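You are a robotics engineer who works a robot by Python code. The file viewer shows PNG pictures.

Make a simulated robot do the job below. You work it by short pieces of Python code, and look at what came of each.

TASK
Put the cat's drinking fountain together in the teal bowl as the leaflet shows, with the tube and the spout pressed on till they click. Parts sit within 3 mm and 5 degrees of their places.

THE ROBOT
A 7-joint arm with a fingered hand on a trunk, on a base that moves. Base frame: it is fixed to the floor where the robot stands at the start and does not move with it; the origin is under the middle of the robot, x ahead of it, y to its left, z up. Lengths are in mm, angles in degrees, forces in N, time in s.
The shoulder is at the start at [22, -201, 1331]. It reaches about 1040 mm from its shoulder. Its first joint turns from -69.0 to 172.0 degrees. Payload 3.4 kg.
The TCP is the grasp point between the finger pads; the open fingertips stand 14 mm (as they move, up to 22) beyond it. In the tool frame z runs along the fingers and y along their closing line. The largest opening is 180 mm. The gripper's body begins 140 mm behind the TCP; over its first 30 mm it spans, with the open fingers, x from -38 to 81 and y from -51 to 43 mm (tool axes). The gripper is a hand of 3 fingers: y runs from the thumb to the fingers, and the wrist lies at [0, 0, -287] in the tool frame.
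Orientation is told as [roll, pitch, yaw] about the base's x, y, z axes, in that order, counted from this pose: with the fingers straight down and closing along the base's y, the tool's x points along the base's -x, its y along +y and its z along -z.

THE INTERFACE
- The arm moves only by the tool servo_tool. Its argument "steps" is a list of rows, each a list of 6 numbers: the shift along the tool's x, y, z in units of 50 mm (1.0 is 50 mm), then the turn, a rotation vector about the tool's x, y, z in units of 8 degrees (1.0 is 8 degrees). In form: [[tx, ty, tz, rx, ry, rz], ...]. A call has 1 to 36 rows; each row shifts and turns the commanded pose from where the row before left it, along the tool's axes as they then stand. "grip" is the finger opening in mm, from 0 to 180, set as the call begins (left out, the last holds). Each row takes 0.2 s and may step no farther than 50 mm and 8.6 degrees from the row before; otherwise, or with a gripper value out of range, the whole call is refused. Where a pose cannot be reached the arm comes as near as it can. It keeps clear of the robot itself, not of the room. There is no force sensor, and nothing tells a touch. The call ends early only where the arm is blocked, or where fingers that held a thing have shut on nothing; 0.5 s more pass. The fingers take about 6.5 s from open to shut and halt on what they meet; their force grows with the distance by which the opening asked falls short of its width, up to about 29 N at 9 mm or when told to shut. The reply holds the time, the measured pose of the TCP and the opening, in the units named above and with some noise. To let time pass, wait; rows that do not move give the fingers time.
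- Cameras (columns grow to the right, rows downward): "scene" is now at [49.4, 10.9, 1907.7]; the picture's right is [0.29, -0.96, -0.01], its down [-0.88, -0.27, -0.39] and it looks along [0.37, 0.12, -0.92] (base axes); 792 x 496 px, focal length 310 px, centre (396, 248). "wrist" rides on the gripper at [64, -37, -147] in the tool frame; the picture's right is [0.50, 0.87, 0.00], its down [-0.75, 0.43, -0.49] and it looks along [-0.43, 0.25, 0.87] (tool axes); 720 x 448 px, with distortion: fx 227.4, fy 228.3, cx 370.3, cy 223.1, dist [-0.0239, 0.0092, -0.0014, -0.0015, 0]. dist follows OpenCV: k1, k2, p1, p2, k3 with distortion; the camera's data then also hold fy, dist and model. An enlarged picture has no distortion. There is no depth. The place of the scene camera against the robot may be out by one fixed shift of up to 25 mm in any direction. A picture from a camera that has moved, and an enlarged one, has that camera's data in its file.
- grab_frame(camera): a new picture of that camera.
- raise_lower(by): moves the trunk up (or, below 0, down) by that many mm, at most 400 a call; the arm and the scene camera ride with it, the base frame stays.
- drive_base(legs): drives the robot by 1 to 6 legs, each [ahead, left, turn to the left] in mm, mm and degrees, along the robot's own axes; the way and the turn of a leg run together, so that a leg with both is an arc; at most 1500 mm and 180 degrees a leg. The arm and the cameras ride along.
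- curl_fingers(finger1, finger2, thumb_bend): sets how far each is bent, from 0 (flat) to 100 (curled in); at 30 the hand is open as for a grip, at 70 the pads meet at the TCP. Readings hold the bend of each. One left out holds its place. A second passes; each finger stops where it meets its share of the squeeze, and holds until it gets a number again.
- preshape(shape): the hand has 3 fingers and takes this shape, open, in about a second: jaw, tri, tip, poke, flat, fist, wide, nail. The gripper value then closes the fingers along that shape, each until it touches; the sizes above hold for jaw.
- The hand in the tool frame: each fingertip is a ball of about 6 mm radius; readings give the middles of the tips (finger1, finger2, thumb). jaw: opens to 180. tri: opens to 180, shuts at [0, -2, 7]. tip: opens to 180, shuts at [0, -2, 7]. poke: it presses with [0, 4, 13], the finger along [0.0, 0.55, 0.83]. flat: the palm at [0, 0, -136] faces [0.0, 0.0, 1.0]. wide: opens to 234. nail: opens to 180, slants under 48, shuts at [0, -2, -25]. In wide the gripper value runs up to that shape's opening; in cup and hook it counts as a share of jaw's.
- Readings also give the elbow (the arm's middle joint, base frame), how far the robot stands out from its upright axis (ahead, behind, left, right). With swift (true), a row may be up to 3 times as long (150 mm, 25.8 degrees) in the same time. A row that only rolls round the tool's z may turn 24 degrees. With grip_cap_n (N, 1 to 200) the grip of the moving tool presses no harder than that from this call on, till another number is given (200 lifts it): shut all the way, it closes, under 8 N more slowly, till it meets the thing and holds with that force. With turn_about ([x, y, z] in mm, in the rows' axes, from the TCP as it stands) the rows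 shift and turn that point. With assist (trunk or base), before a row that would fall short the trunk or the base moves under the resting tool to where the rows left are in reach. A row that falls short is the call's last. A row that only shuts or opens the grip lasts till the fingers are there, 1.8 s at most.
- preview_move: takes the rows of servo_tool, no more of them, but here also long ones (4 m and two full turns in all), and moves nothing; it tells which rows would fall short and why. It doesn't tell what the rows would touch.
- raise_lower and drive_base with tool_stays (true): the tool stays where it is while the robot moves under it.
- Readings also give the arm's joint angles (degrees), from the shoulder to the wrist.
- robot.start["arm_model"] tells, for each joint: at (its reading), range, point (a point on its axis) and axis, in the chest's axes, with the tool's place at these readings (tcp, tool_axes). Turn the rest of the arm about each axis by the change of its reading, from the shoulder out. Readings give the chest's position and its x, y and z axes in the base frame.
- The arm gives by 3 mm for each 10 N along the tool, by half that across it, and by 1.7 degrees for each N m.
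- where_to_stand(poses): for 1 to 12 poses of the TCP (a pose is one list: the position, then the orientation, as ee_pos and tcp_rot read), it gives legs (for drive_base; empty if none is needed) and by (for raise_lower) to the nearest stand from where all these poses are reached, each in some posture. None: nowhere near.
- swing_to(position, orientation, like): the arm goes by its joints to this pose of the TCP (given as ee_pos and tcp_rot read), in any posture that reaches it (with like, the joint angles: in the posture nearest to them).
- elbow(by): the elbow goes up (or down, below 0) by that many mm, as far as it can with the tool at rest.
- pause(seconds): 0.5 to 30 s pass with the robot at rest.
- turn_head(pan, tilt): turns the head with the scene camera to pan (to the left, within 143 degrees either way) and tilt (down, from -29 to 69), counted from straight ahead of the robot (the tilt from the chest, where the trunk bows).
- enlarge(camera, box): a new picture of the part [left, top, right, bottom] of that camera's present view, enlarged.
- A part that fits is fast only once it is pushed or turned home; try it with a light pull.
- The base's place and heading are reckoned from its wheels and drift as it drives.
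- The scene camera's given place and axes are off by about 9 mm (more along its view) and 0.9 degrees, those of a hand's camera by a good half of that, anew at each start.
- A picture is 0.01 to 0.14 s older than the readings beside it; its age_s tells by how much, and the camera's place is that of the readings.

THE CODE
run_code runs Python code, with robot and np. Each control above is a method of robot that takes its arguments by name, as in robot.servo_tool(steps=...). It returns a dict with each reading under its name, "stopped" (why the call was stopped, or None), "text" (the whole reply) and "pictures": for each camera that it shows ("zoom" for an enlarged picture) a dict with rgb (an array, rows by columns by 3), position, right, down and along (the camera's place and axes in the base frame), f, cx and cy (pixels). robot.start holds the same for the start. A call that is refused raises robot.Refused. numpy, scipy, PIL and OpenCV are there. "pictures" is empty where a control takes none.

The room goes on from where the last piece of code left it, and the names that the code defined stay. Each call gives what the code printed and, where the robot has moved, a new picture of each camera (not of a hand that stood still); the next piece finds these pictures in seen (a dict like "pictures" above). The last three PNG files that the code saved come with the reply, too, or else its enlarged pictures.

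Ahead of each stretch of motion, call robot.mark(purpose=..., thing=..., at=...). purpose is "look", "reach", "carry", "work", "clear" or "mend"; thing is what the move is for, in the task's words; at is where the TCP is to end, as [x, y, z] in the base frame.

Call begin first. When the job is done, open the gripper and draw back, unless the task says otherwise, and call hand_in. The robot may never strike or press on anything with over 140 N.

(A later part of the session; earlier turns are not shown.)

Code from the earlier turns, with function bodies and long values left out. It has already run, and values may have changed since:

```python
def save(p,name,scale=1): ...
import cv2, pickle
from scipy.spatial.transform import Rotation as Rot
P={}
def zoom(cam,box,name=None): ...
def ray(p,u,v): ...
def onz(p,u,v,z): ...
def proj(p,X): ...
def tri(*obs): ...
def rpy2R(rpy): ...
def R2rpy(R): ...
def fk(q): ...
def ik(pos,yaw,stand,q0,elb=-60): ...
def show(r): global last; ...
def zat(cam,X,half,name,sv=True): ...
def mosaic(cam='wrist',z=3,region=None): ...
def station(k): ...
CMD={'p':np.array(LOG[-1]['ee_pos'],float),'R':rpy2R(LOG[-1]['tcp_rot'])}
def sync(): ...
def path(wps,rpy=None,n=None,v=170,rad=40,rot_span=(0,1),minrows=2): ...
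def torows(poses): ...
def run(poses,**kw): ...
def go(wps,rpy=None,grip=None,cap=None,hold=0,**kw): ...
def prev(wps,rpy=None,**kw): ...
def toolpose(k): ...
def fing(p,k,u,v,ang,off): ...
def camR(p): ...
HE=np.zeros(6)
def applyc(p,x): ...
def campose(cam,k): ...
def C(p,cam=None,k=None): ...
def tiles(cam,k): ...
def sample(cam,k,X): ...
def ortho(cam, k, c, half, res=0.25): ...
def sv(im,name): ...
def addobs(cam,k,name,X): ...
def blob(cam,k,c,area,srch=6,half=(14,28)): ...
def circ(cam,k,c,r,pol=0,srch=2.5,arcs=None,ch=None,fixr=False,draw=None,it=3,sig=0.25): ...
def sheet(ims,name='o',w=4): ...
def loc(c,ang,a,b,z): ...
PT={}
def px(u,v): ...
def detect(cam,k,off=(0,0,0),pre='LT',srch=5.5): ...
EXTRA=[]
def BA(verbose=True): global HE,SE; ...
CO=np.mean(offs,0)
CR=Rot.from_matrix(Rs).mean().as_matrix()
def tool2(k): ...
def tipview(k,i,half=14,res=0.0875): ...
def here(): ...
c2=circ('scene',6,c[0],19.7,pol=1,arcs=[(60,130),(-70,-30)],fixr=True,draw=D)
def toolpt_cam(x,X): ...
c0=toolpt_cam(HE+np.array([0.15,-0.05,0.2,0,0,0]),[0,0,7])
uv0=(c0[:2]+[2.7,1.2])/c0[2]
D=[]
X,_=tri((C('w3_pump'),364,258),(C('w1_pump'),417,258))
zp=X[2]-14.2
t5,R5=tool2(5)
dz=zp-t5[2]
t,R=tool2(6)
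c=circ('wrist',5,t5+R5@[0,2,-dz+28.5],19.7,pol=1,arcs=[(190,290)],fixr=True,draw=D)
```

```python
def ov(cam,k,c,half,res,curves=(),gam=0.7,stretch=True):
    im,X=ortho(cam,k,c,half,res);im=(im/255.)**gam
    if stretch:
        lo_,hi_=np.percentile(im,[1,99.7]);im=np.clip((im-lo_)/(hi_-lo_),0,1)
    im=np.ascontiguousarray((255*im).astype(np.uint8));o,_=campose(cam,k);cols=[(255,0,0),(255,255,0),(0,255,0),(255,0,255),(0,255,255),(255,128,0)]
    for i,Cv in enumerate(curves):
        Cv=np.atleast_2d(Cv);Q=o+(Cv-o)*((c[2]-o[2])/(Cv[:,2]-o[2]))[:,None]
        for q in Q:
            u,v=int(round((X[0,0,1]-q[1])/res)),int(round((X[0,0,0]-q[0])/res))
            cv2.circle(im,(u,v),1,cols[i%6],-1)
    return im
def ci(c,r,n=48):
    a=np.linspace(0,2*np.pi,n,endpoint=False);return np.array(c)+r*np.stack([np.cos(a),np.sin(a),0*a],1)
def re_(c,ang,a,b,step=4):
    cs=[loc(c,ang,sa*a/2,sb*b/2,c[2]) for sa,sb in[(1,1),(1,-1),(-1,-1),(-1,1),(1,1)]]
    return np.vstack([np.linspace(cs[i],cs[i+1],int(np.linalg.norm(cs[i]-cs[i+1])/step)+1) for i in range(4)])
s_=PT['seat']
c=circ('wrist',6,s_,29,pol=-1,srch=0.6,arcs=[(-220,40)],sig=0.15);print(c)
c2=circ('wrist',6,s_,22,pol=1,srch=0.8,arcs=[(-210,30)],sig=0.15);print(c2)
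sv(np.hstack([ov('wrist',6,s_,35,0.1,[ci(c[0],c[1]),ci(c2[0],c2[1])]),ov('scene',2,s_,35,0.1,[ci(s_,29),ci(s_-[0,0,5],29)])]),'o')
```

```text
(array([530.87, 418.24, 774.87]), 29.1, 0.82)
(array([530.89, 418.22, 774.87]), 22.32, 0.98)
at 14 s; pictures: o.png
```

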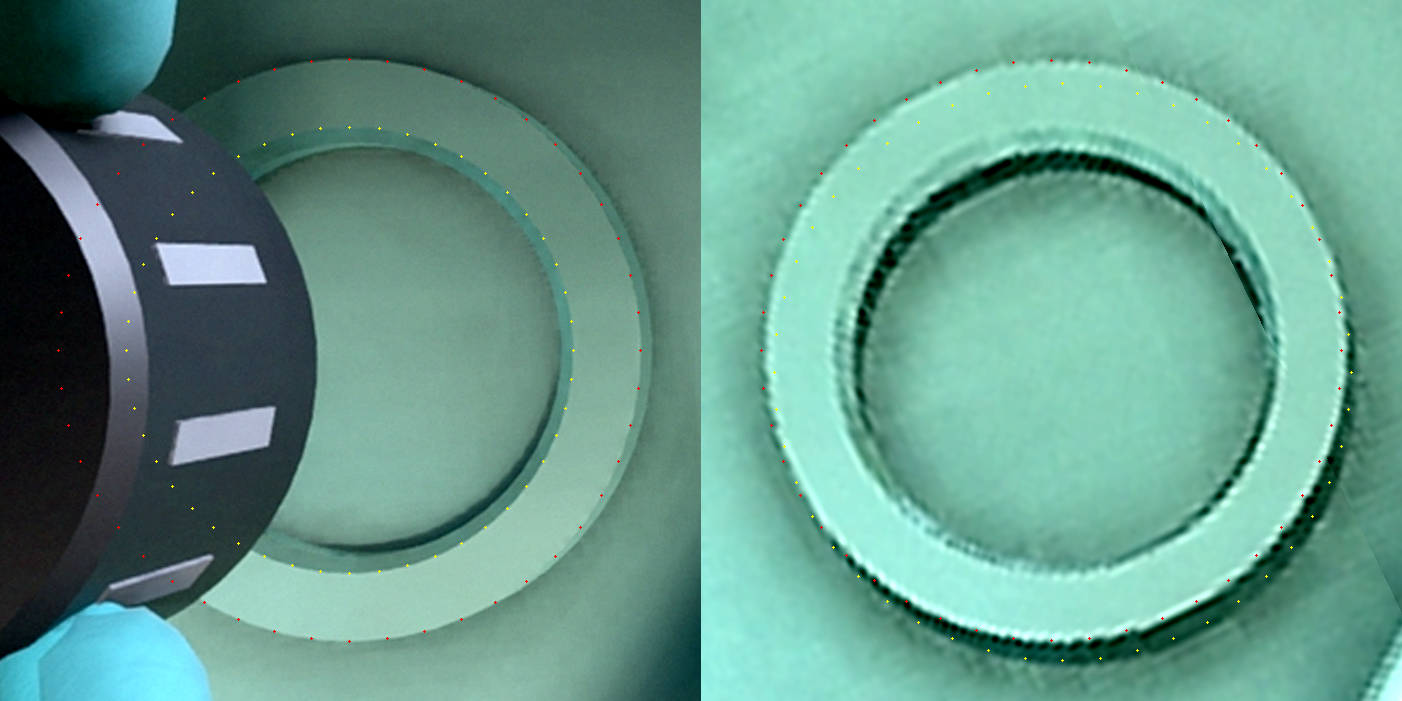

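```python
CMD['p'],CMD['R']=here()
r=go([[533.0,416.6,850],[533.0,416.6,811]],62,n=7)
t,R=here();print(t,R2rpy(R))
station(7);zat('wrist',t-[0,0,15],40,'pump');zat('scene',[545,425,820],150,'bowl');
c=circ('wrist',7,t+R@[-0.5,2.7,0.5],19.93,pol=1,arcs=[(10,170)]);print(c,R.T@(c[0]-t))
cb=circ('wrist',7,t+R@[0,2,29],19.93,pol=1,arcs=[(220,320)],fixr=True);print('bottom',cb,R.T@(cb[0]-t))
cs=circ('wrist',7,s_,29.1,pol=-1,srch=1.0,arcs=[(-140,-40),(20,50),(130,170)],sig=0.15,fixr=True);print(cs)
sv(ov('wrist',7,s_,42,0.12,[ci(cs[0],cs[1]),ci(c[0],c[1]),ci(cb[0],cb[1])]),'o')
```

```text
{'stopped': None, 'clock': 16.2, 'ee_pos': [532.2, 417.1, 810.5], 'tcp_rot': [0.1, 0.1, 61.7], 'opening': 35.0, 'fingertips': [[20.4, 12.7, 6.5], [-21.5, 13.1, 6.7], [0.9, -21.9, 6.7]], 'joint angles': [85.7, 0.7, -88.9, 84.8, 80.1, -90.2, -58.7], 'elbow': [448.5, 59.5, 1103.0], 'robot x, y, heading': [-3.2, 162.2, 9.0], 'chest position': [31.6, 165.9, 1170.6]}
cmd [533.  416.6 811. ] [ 0.  0. 62.] err [-0.8  0.5 -0.5]
[532.81 416.09 810.24] [ 0.09  0.06 61.74]
(array([531.04, 418.04, 809.74]), 20.0, 0.9) [-0.88  2.49  0.5 ]
bottom (array([531.16, 417.75, 781.24]), 19.93, 0.68) [-0.71  2.2  29.  ]
(array([530.1 , 418.46, 774.87]), 29.1, 0.38)
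at 16 s; pictures: scene, wrist, w7_pump.png, s7_bowl.png, o.png
```

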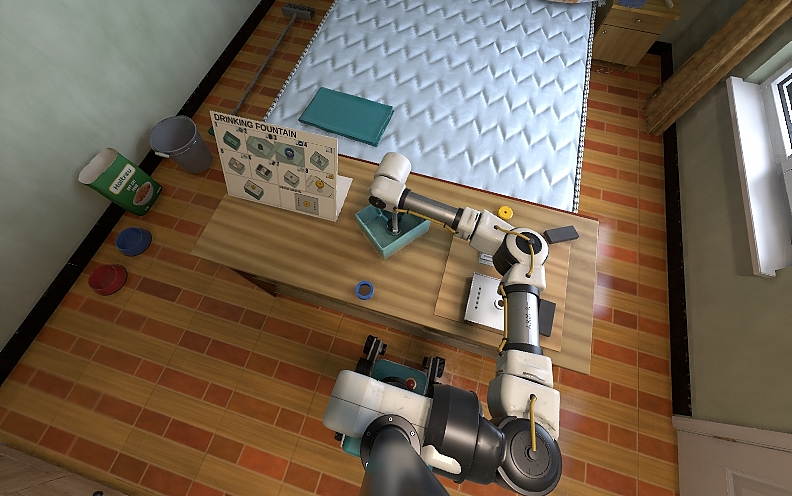

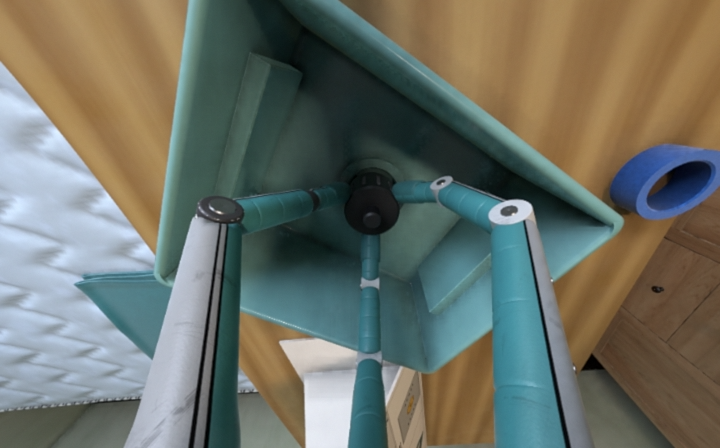

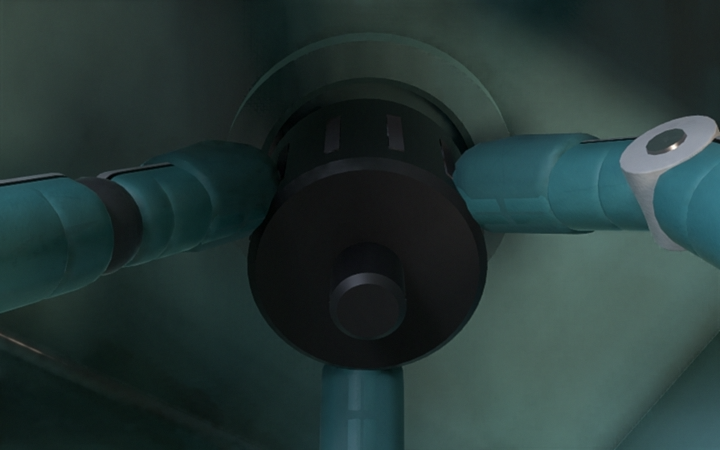

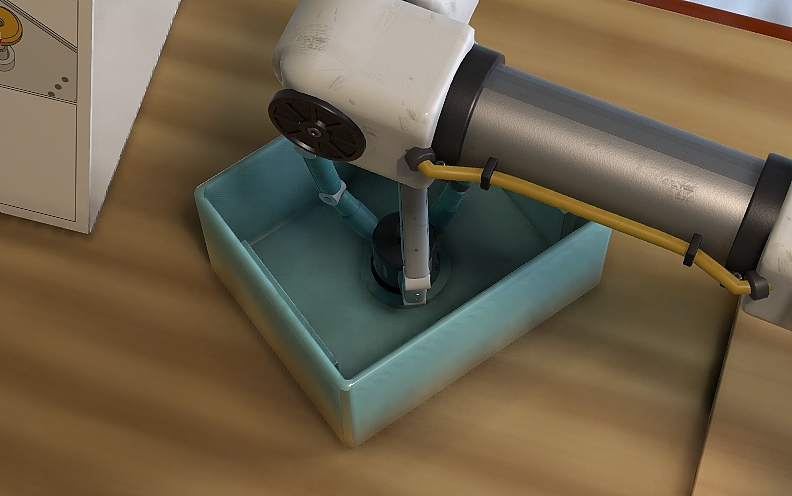

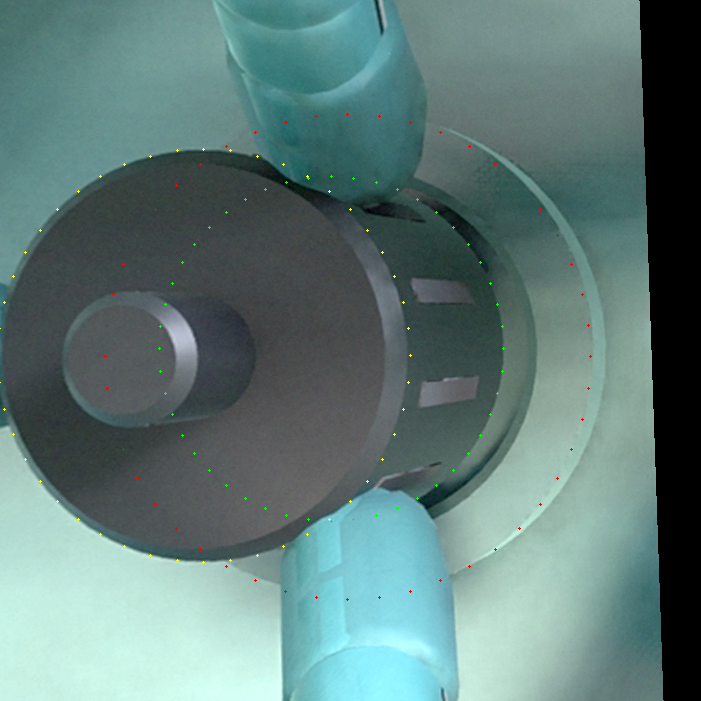

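```python
mosaic()
def rel(d,**kw):
    CMD['p'],CMD['R']=here();return go([CMD['p']+np.array(d,float)],**kw)
r=rel([-0.2,0.3,-11.7],n=4)
t,R=here();print(t,R2rpy(R))
station(8);zat('wrist',t-[0,0,15],42,'pump',0);zat('scene',[545,425,820],150,'bowl');
c=circ('wrist',8,t+R@[-0.5,2.7,0.5],19.93,pol=1,arcs=[(10,170)]);print(c,R.T@(c[0]-t))
sv(ov('wrist',8,s_,42,0.12,[ci(s_,29.1),ci(c[0],c[1])]),'o')
```

```text
{'stopped': None, 'clock': 17.2, 'ee_pos': [531.6, 416.9, 800.7], 'tcp_rot': [0.1, 0.0, 62.3], 'opening': 35.1, 'fingertips': [[19.6, 12.9, 7.7], [-21.5, 13.1, 6.7], [0.9, -21.9, 6.7]], 'joint angles': [84.9, 0.7, -89.4, 84.5, 79.4, -89.4, -59.4], 'elbow': [446.9, 58.4, 1096.9], 'robot x, y, heading': [-3.2, 162.2, 9.0], 'chest position': [31.2, 165.7, 1170.7]}
cmd [532.61 416.39 798.54] [ 0.09  0.06 61.74] err [-1.01  0.51  2.16]
[532.4  416.94 800.38] [ 0.13 -0.05 62.4 ]
(array([530.53, 419.01, 799.89]), 20.0, 0.81) [-0.97  2.61  0.5 ]
at 17 s; pictures: scene, wrist, s8_bowl.png, o.png
```

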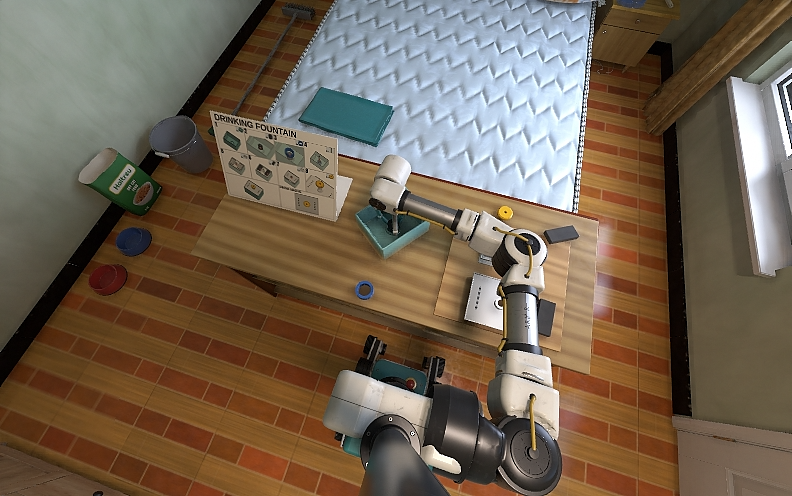

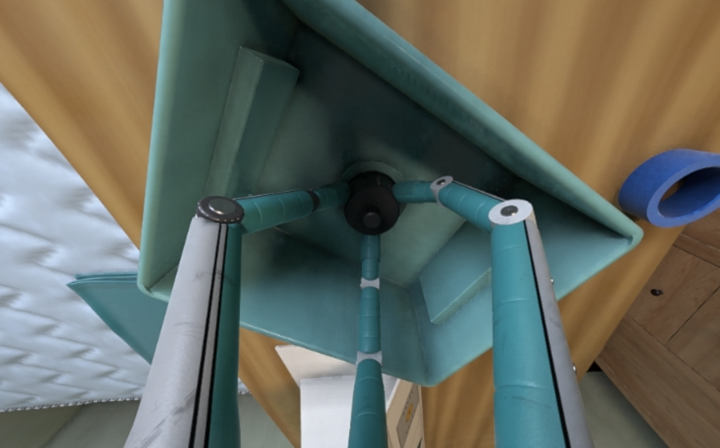

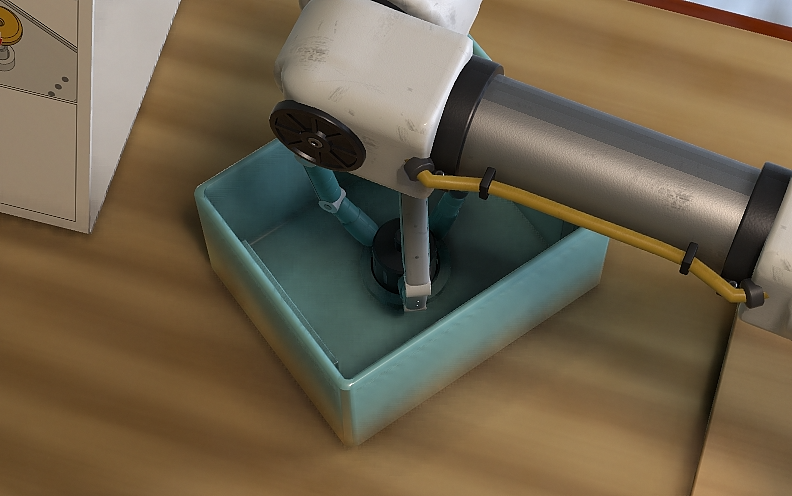

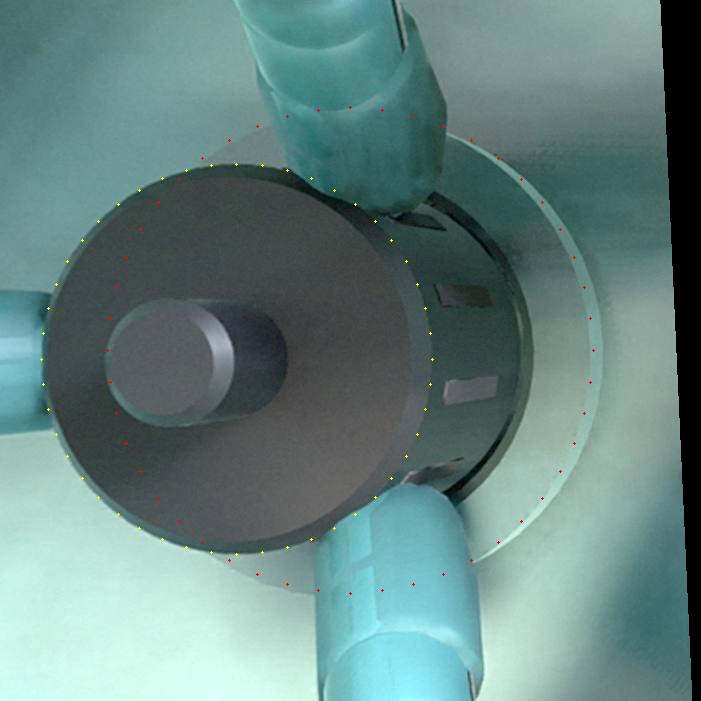

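```python
CMD['p'],CMD['R']=here();p=CMD['p']
wp=[[p[0],p[1],915],[287,399,915],[287,399,815]]
prev(wp,62,rad=[35,60])
robot.mark(purpose='clear',thing='pump',at=[532,417,900])
r=robot.servo_tool(steps=[[0]*6],grip=50);show(r)
robot.mark(purpose='reach',thing='blue ring',at=[287,399,785])
r=go(wp,62,rad=[35,60],grip=74)
t,R=here();print(t,R2rpy(R))
station(9);mosaic();zat('wrist',PT['ring'],50,'ring');zat('scene',[555,425,820],130,'bowl');mosaic('scene',5,(330,170,600,345))
c=circ('wrist',9,PT['ring'],29,pol=-1,ch=[-1,0,1],arcs=[(10,170)]);print(c,R.T@(c[0]-t))
```

```text
every row is in reach
fingertips at the last pose, as now bent (base frame): [[267.0, 388.0, 805.0], [285.0, 425.0, 804.0], [306.0, 390.0, 805.0]]
{'stopped': None, 'clock': 18.4, 'ee_pos': [532.9, 415.3, 798.6], 'tcp_rot': [0.1, 0.1, 62.2], 'opening': 50.6, 'fingertips': [[27.3, 15.1, 6.5], [-27.0, 16.1, 7.4], [0.2, -31.2, 7.2]], 'joint angles': [84.7, 0.6, -89.5, 84.4, 79.3, -89.4, -59.5], 'elbow': [446.6, 54.7, 1099.2], 'robot x, y, heading': [-3.3, 162.2, 9.0], 'chest position': [31.3, 165.8, 1170.7]}
{'stopped': None, 'clock': 21.8, 'ee_pos': [286.5, 401.6, 812.1], 'tcp_rot': [-0.1, 0.2, 61.6], 'opening': 74.0, 'fingertips': [[36.8, 21.4, 6.5], [-37.8, 22.0, 7.8], [0.1, -43.3, 6.8]], 'joint angles': [83.6, -1.4, -94.0, 120.6, 78.0, -93.2, -20.6], 'elbow': [443.9, 70.5, 1090.0], 'robot x, y, heading': [-3.2, 162.1, 9.0], 'chest position': [29.1, 166.5, 1171.2]}
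cmd [287. 399. 815.] [ 0.  0. 62.] err [-0.5  2.6 -2.9]
[287.26 400.16 813.07] [-0.27  0.01 61.76]
(array([285.65, 400.4 , 785.02]), 29.21, 1.0) [ 0.55  1.66 28.04]
at 22 s; pictures: scene, wrist, w9_ring.png, s9_bowl.png
```

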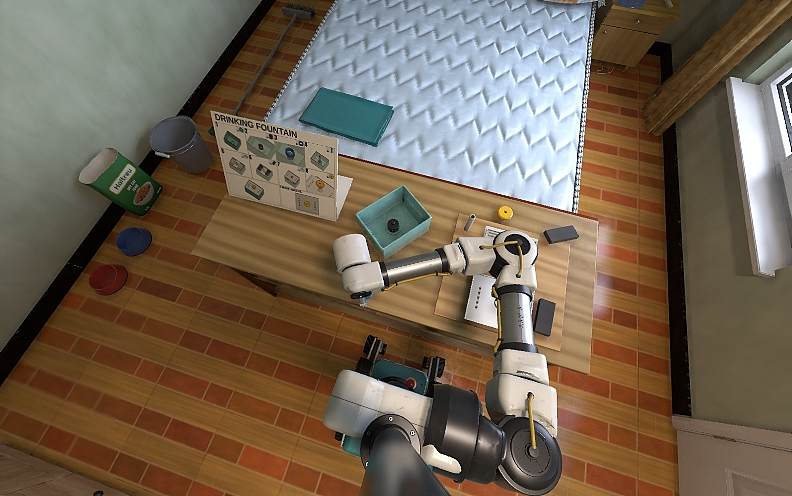

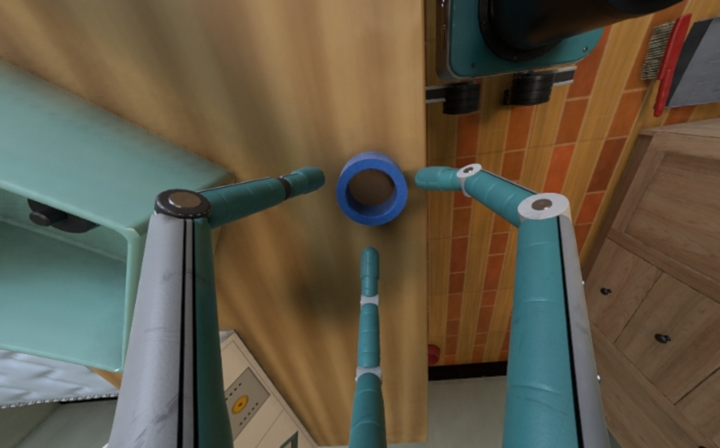

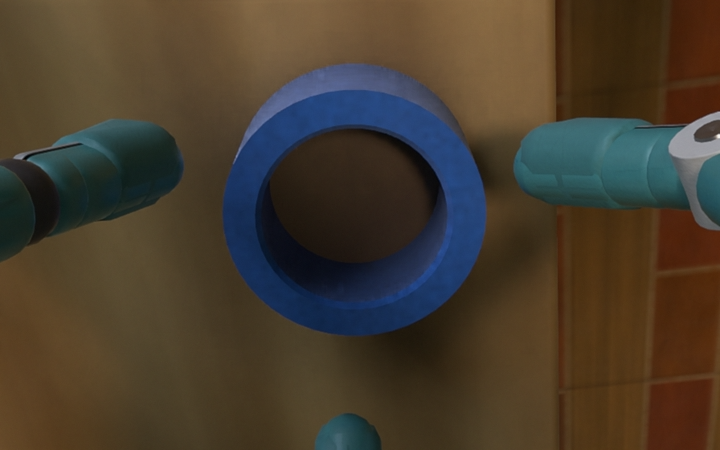

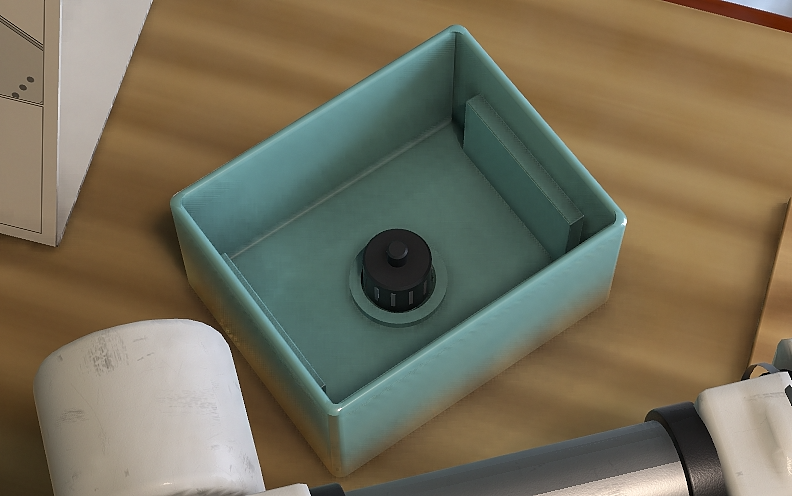

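```python
addobs('wrist',9,'ring',c[0]);detect('scene',9)
for z in (762,764,766):print(circ('wrist',9,[285.6,400.4,z],29.15,pol=-1,ch=[-1,0,1],arcs=[(215,325)],fixr=True))
for k in (7,):
    c=circ('wrist',k,PT['ring'],29.1,pol=-1,ch=[-1,0,1],arcs=[(80,170)],fixr=True);print(c)
cs=circ('scene',9,s_,29.1,pol=-1,srch=1.5,arcs=[(80,330)]);print(cs)
cp=circ('scene',9,[s_[0],s_[1],800],20,pol=1,srch=1.5,arcs=[(-55,110)]);print(cp)
r=rel([-0.3,-0.6,-27.6],n=4,rpy=62)
t,R=here();print(t,R2rpy(R))
r=robot.servo_tool(steps=[[0]*6],grip=0,grip_cap_n=10);show(r)
t,R=here();print(t,R2rpy(R))
station(10);zat('wrist',PT['ring']-[0,0,8],45,'ring')
c=circ('wrist',10,PT['ring'],29,pol=-1,ch=[-1,0,1],arcs=[(10,70),(110,170)]);print(c,R.T@(c[0]-t))
```

```text
scene 9 ['L10', 'L11', 'L12', 'L13', 'L14']
(array([285.73, 400.15, 762.  ]), 29.15, 1.0)
(array([285.76, 399.75, 764.  ]), 29.15, 1.0)
(array([285.77, 399.34, 766.  ]), 29.15, 0.93)
(array([283.81, 400.94, 785.02]), 29.1, 1.0)
(array([530.75, 417.71, 774.87]), 29.01, 0.88)
(array([530.65, 418.34, 800.  ]), 19.96, 0.96)
{'stopped': None, 'clock': 23.2, 'ee_pos': [285.7, 399.8, 784.5], 'tcp_rot': [-0.1, 0.2, 61.6], 'opening': 74.0, 'fingertips': [[36.8, 21.4, 6.5], [-37.8, 22.0, 7.8], [0.1, -43.3, 6.8]], 'joint angles': [81.7, -1.1, -97.0, 119.8, 74.8, -91.5, -21.1], 'elbow': [440.1, 68.3, 1074.5], 'robot x, y, heading': [-3.2, 162.2, 9.0], 'chest position': [29.2, 166.4, 1171.2]}
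cmd [286.96 399.56 785.47] [ 0.  0. 62.] err [-1.26  0.24 -0.97]
[286.75 399.35 785.61] [-0.25  0.16 61.74]
{'stopped': None, 'clock': 24.6, 'ee_pos': [285.8, 399.8, 784.5], 'tcp_rot': [-0.1, 0.1, 61.6], 'opening': 52.3, 'fingertips': [[29.1, 16.8, 6.7], [-27.5, 15.9, 6.7], [0.3, -30.9, 7.7]], 'joint angles': [81.7, -1.1, -97.0, 119.8, 74.8, -91.5, -21.1], 'elbow': [440.1, 68.3, 1074.5], 'robot x, y, heading': [-3.2, 162.2, 9.0], 'chest position': [29.2, 166.4, 1171.2]}
[286.88 399.35 785.72] [-0.26  0.15 61.74]
(array([285.08, 401.16, 785.02]), 29.2, 1.0) [-0.74  2.45  0.69]
at 25 s; pictures: scene, wrist, w10_ring.png
```

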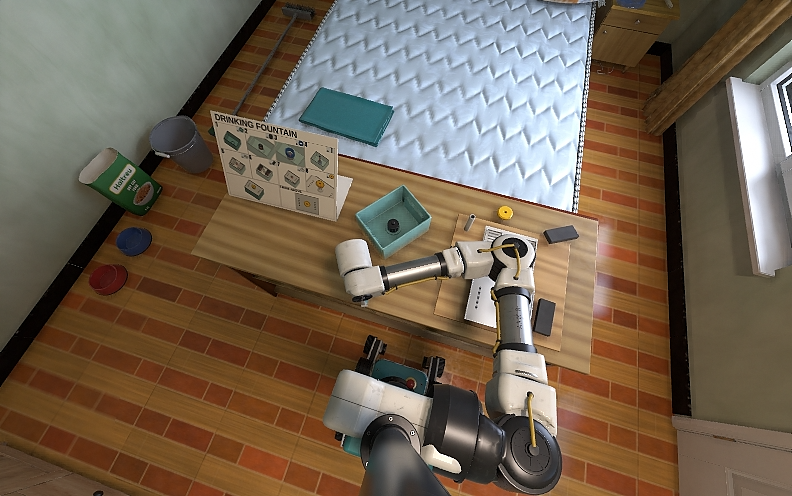

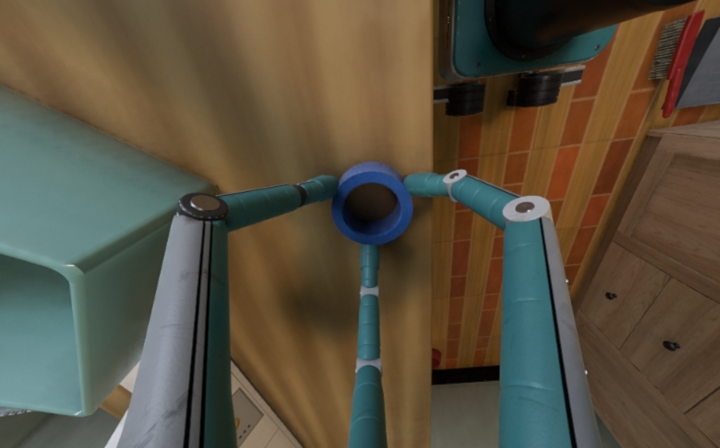

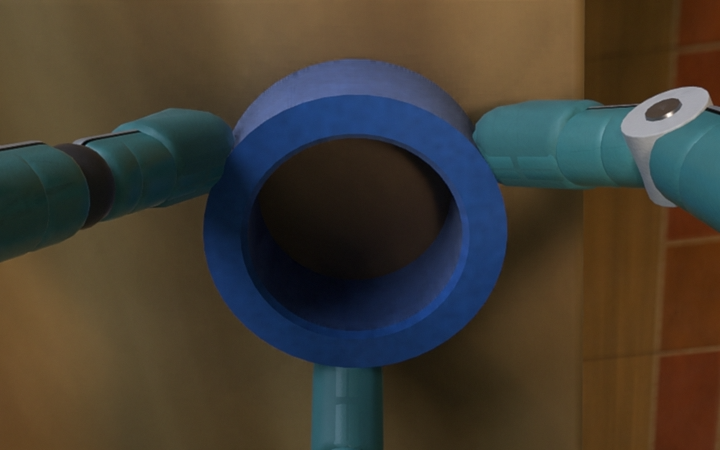

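```python
CMD['p'],CMD['R']=here();p=CMD['p']
robot.mark(purpose='carry',thing='blue ring',at=[532.5,416.6,799])
r=go([[p[0],p[1],920],[532.3,416.6,920],[532.3,416.6,842]],62,rad=[55,35])
t,R=here();print(t,R2rpy(R))
station(11);zat('wrist',t-[0,0,20],45,'ring');zat('scene',[545,425,830],130,'bowl');
c=circ('wrist',11,t+R@[-0.74,2.45,0.69],29.2,pol=-1,ch=[0,-1,1],arcs=[(10,70),(110,170)]);print(c,R.T@(c[0]-t))
cb=circ('wrist',11,t+R@[-0.74,2.45,24.7],29.2,pol=-1,ch=[0,-1,1],arcs=[(225,315)],fixr=True);print(cb,R.T@(cb[0]-t))
sv(ov('wrist',11,[530.7,418.4,800],48,0.12,[ci(s_,29.1),ci(c[0],c[1]),ci([530.7,418.4,800],20),ci([530.7,418.4,814.2],4.6,16),ci(cb[0],cb[1])]),'o')
```

```text
{'stopped': None, 'clock': 27.9, 'ee_pos': [532.6, 418.5, 840.3], 'tcp_rot': [0.2, 0.1, 62.1], 'opening': 53.0, 'fingertips': [[29.1, 16.8, 6.7], [-27.8, 16.8, 7.9], [0.3, -30.9, 7.7]], 'joint angles': [87.2, 0.6, -86.2, 85.4, 81.5, -93.0, -58.9], 'elbow': [450.7, 60.8, 1116.3], 'robot x, y, heading': [-3.2, 162.2, 9.0], 'chest position': [32.4, 165.3, 1169.6]}
cmd [532.3 416.6 842. ] [ 0.  0. 62.] err [ 0.3  1.9 -1.7]
[531.61 417.31 839.76] [ 0.09  0.13 62.06]
(array([529.54, 419.48, 839.07]), 29.23, 1.0) [-0.95  2.85  0.69]
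(array([529.52, 419.42, 815.06]), 29.2, 1.0) [-0.93  2.79 24.7 ]
at 28 s; pictures: scene, wrist, w11_ring.png, s11_bowl.png, o.png
```

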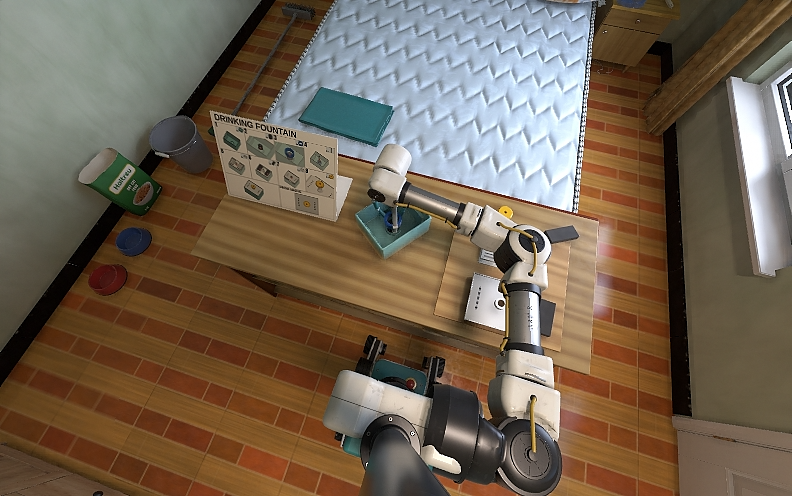

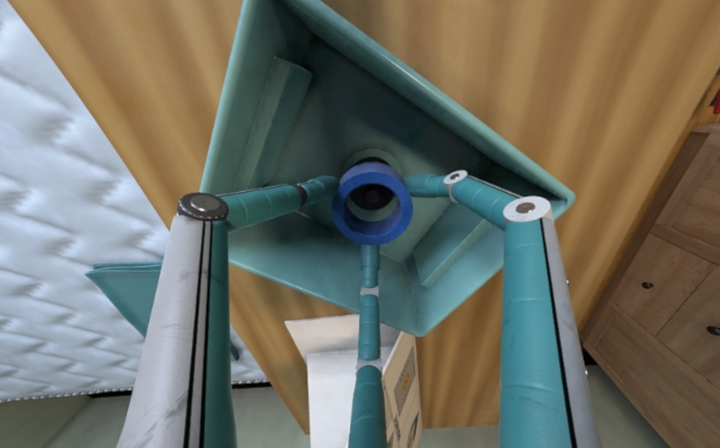

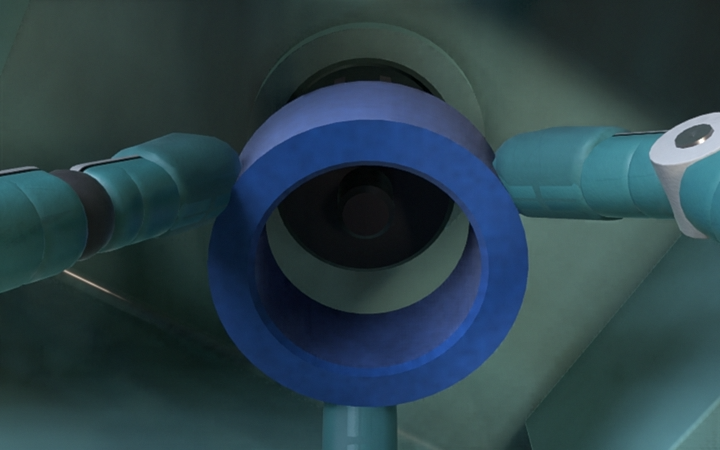

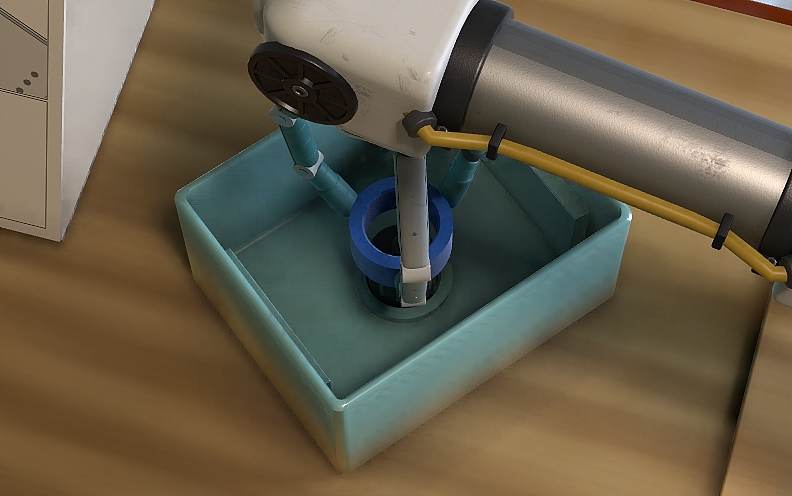

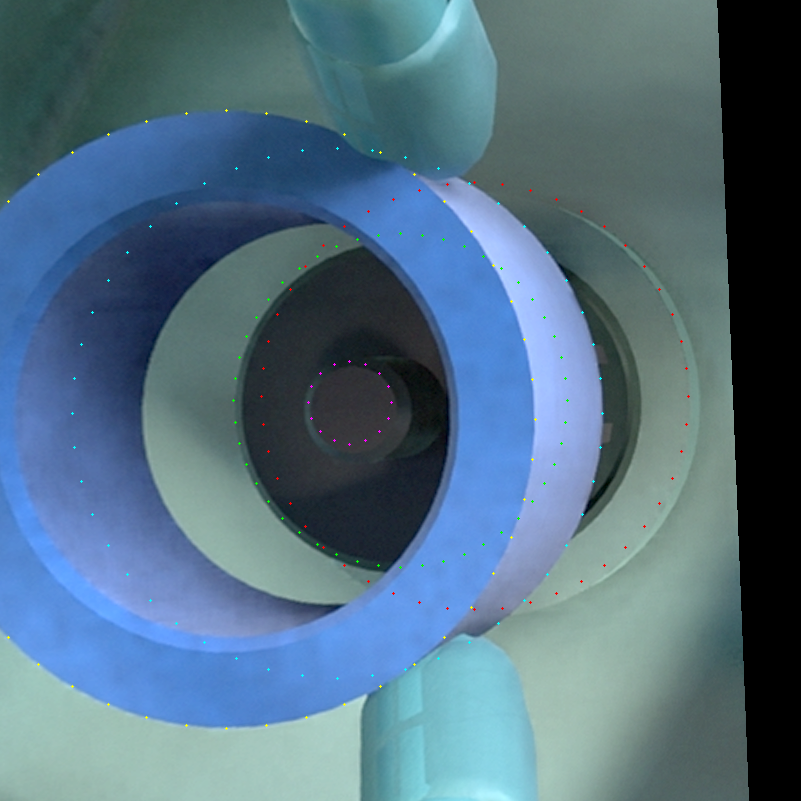

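```python
cp=circ('wrist',11,[530.2,418.1,800],20,pol=1,srch=1,arcs=[(20,170)],fixr=True);print(cp)
d=cp[0]-cb[0];print(d)
CMD['p'],CMD['R']=here();p=CMD['p']
r=go([p+[d[0],d[1],-7],p+[d[0],d[1],-40.0]],n=8,rad=3)
t,R=here();print(t,R2rpy(R))
station(12);zat('wrist',t-[0,0,10],45,'ring');zat('scene',[545,425,830],130,'bowl');
c=circ('wrist',12,t+R@[-0.9,2.8,0.69],29.2,pol=-1,ch=[0,-1,1],arcs=[(10,70),(110,170)]);print(c,R.T@(c[0]-t))
```

```text
(array([529.87, 418.2 , 800.  ]), 20.0, 0.81)
[  0.35  -1.22 -15.06]
{'stopped': None, 'clock': 29.9, 'ee_pos': [532.0, 417.2, 799.9], 'tcp_rot': [0.2, 0.1, 62.1], 'opening': 53.3, 'fingertips': [[29.1, 17.9, 6.0], [-27.8, 16.8, 7.9], [-0.6, -30.1, 5.7]], 'joint angles': [84.8, 0.7, -89.4, 84.5, 79.4, -89.5, -59.4], 'elbow': [448.7, 58.6, 1098.7], 'robot x, y, heading': [-3.2, 162.2, 9.0], 'chest position': [32.3, 165.3, 1169.8]}
cmd [531.96 416.09 799.76] [ 0.09  0.13 62.06] err [0.04 1.11 0.14]
[532.19 415.44 799.07] [ 0.14  0.05 62.13]
(array([529.46, 417.91, 798.39]), 29.2, 1.0) [-0.91  3.56  0.69]
at 30 s; pictures: scene, wrist, w12_ring.png, s12_bowl.png
```

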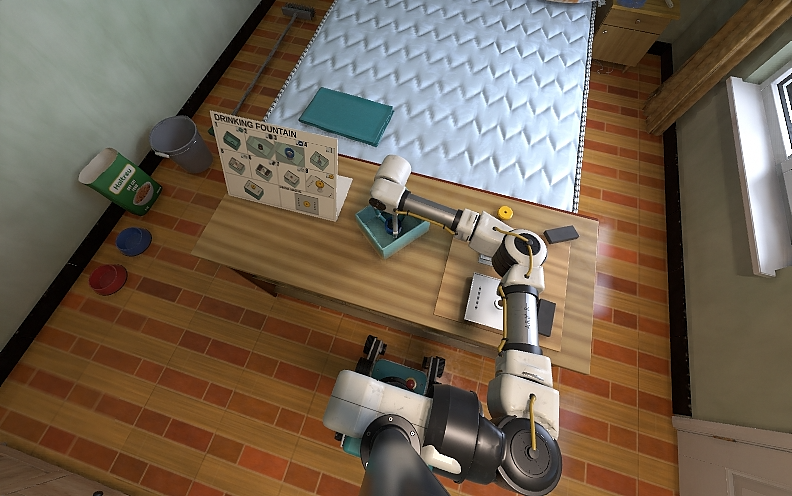

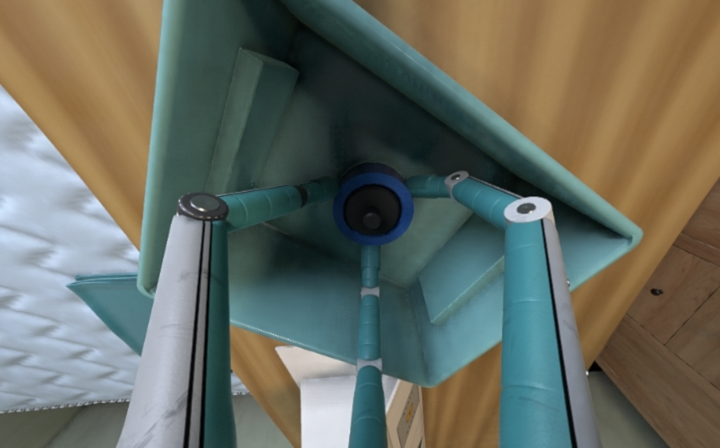

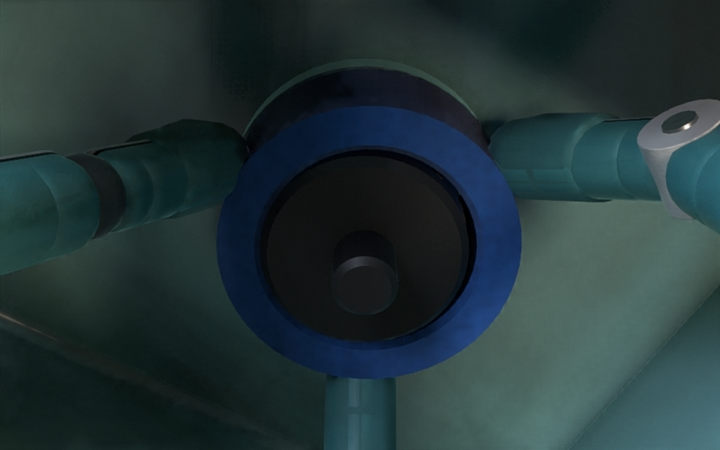

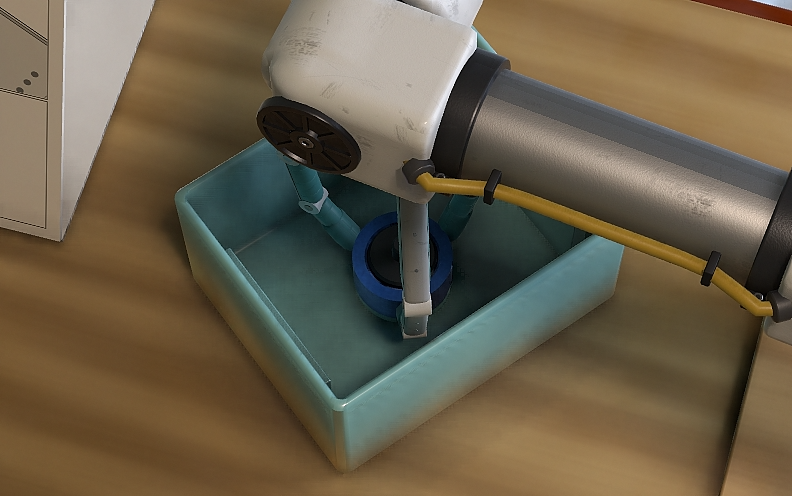

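```python
p=CMD['p']
robot.mark(purpose='clear',thing='blue ring',at=[532,416,900])
r=robot.servo_tool(steps=[[0]*6],grip=66);show(r)
robot.mark(purpose='reach',thing='tube',at=[642.5,180.6,826])
r=go([[p[0],p[1],925],[642.5,181.5,925],[642.5,181.5,880]],62,rad=[40,35])
t,R=here();print(t,R2rpy(R))
station(13);mosaic();zat('wrist',[641,182.4,830],45,'tube');zat('scene',[545,425,820],130,'bowl');mosaic('scene',5,(330,170,600,345))
detect('wrist',13);detect('scene',13)
```

```text
{'stopped': None, 'clock': 31.0, 'ee_pos': [532.1, 417.1, 799.9], 'tcp_rot': [0.2, 0.1, 62.1], 'opening': 66.1, 'fingertips': [[34.7, 20.4, 7.3], [-34.0, 19.9, 6.9], [0.1, -38.8, 7.0]], 'joint angles': [84.8, 0.7, -89.3, 84.5, 79.4, -89.6, -59.4], 'elbow': [448.7, 58.6, 1098.7], 'robot x, y, heading': [-3.2, 162.2, 9.0], 'chest position': [32.3, 165.2, 1169.8]}
{'stopped': None, 'clock': 34.2, 'ee_pos': [643.5, 181.3, 879.6], 'tcp_rot': [0.2, 0.0, 62.1], 'opening': 66.0, 'fingertips': [[34.7, 20.4, 7.3], [-34.0, 19.9, 6.9], [0.1, -38.8, 7.0]], 'joint angles': [88.5, 28.8, -80.7, 94.9, 84.4, -96.4, -77.9], 'elbow': [448.5, -130.0, 1130.5], 'robot x, y, heading': [-3.2, 162.2, 9.0], 'chest position': [32.5, 162.7, 1170.5]}
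cmd [642.5 181.5 880. ] [ 0.  0. 62.] err [ 1.  -0.2 -0.4]
[643.19 180.41 879.02] [ 0.28  0.01 62.16]
wrist 13 ['L10', 'L11', 'L12', 'L13', 'L14']
scene 13 ['L00', 'L01', 'L02', 'L03', 'L04', 'T01', 'T02', 'T03', 'T04', 'T05', 'T06', 'L10', 'L11', 'L12', 'L13', 'L14', 'T15']
at 34 s; pictures: scene, wrist, w13_tube.png, s13_bowl.png
```

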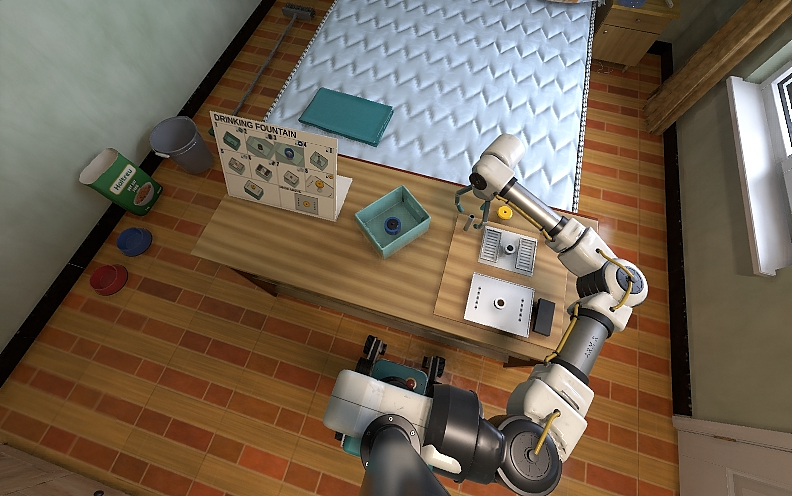

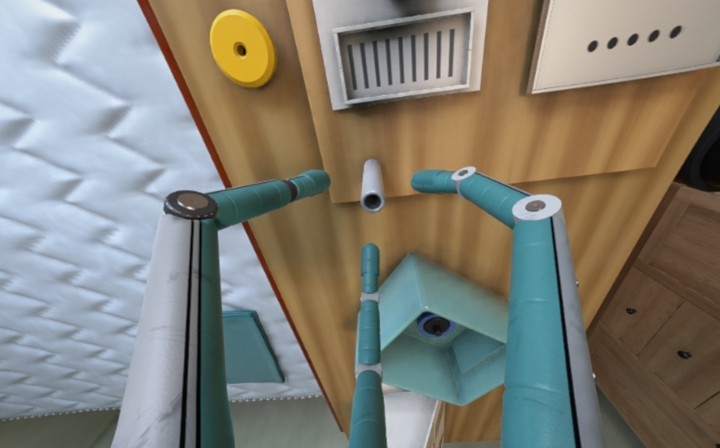

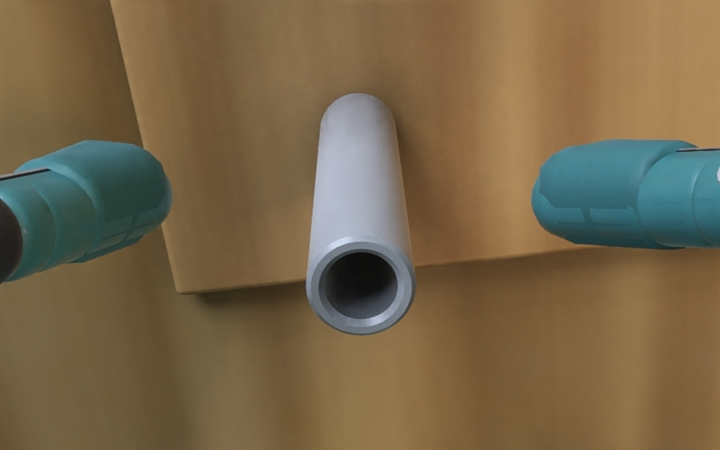

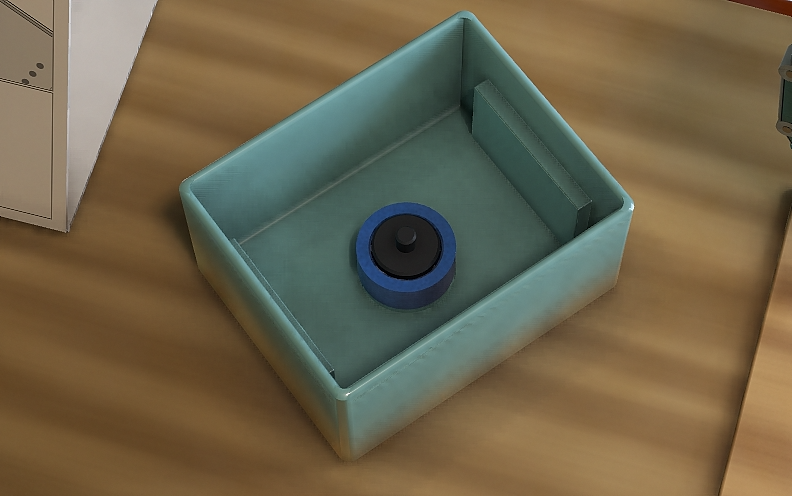

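```python
D=[]
zat('wrist',[641,182.4,862],15,'tubetop',0);zat('wrist',[641,182.4,772],15,'tubebot',0)
def away(cam,k,X,w=85):
    o,_=campose(cam,k);a=np.degrees(np.arctan2(X[1]-o[1],X[0]-o[0]));return [(a-w,a+w)]
def toward(cam,k,X,w=80):
    (a,b),=away(cam,k,X,w);return [(a+180,b+180)]
for cam,k in [('wrist',1),('wrist',3),('wrist',13),('scene',2),('scene',13)]:
    X=[641,182.4,862.3];c=circ(cam,k,X,9,pol=-1,ch=[-1,0,1.5],srch=1.5,arcs=away(cam,k,X),draw=D);print('tube',cam,k,c);addobs(cam,k,'tube',c[0])
X,_=tri((C(P['w13'],'wrist',13),239,51),(C('w4_spout'),220,221));print('spout',X,_)
for cam,k in [('wrist',3),('wrist',4),('wrist',13),('scene',2),('scene',13)]:
    c=circ(cam,k,X-[0,0,4],26,pol=-1,ch=[1,0.6,-1],srch=3,arcs=away(cam,k,X,70),draw=D);print('spout',cam,k,c)
    c=circ(cam,k,X,22,pol=0,srch=1.5,arcs=toward(cam,k,X,110),draw=D);print('spout top',cam,k,c)
sheet(D,w=5)
```

```text
tube wrist 1 (array([640.95, 182.62, 862.3 ]), 9.22, 1.0)
tube wrist 3 (array([641.25, 182.68, 862.3 ]), 9.18, 1.0)
tube wrist 13 (array([640.58, 182.16, 862.3 ]), 9.4, 0.92)
tube scene 2 (array([641.45, 182.01, 862.3 ]), 9.16, 1.0)
tube scene 13 (array([641.67, 182.08, 862.3 ]), 9.12, 0.92)
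spout [759.37  81.61 782.93] [0.1, 0.1]
spout wrist 3 (array([764.67,  81.58, 778.93]), 23.67, 0.91)
spout top wrist 3 (array([759.15,  81.83, 782.93]), 23.04, 0.7)
spout wrist 4 (array([762.3 ,  81.37, 778.93]), 25.77, 0.36)
spout top wrist 4 (array([759.59,  81.66, 782.93]), 23.08, 0.96)
spout wrist 13 (array([757.89,  81.14, 778.93]), 27.14, 1.0)
spout top wrist 13 (array([757.58,  81.93, 782.93]), 22.36, 0.59)
spout scene 2 (array([758.65,  81.41, 778.93]), 27.1, 1.0)
spout top scene 2 (array([758.76,  81.48, 782.93]), 23.0, 0.99)
spout scene 13 (array([758.9 ,  81.48, 778.93]), 27.09, 0.99)
spout top scene 13 (array([758.95,  81.54, 782.93]), 22.99, 0.95)
at 34 s; pictures: o.png
```

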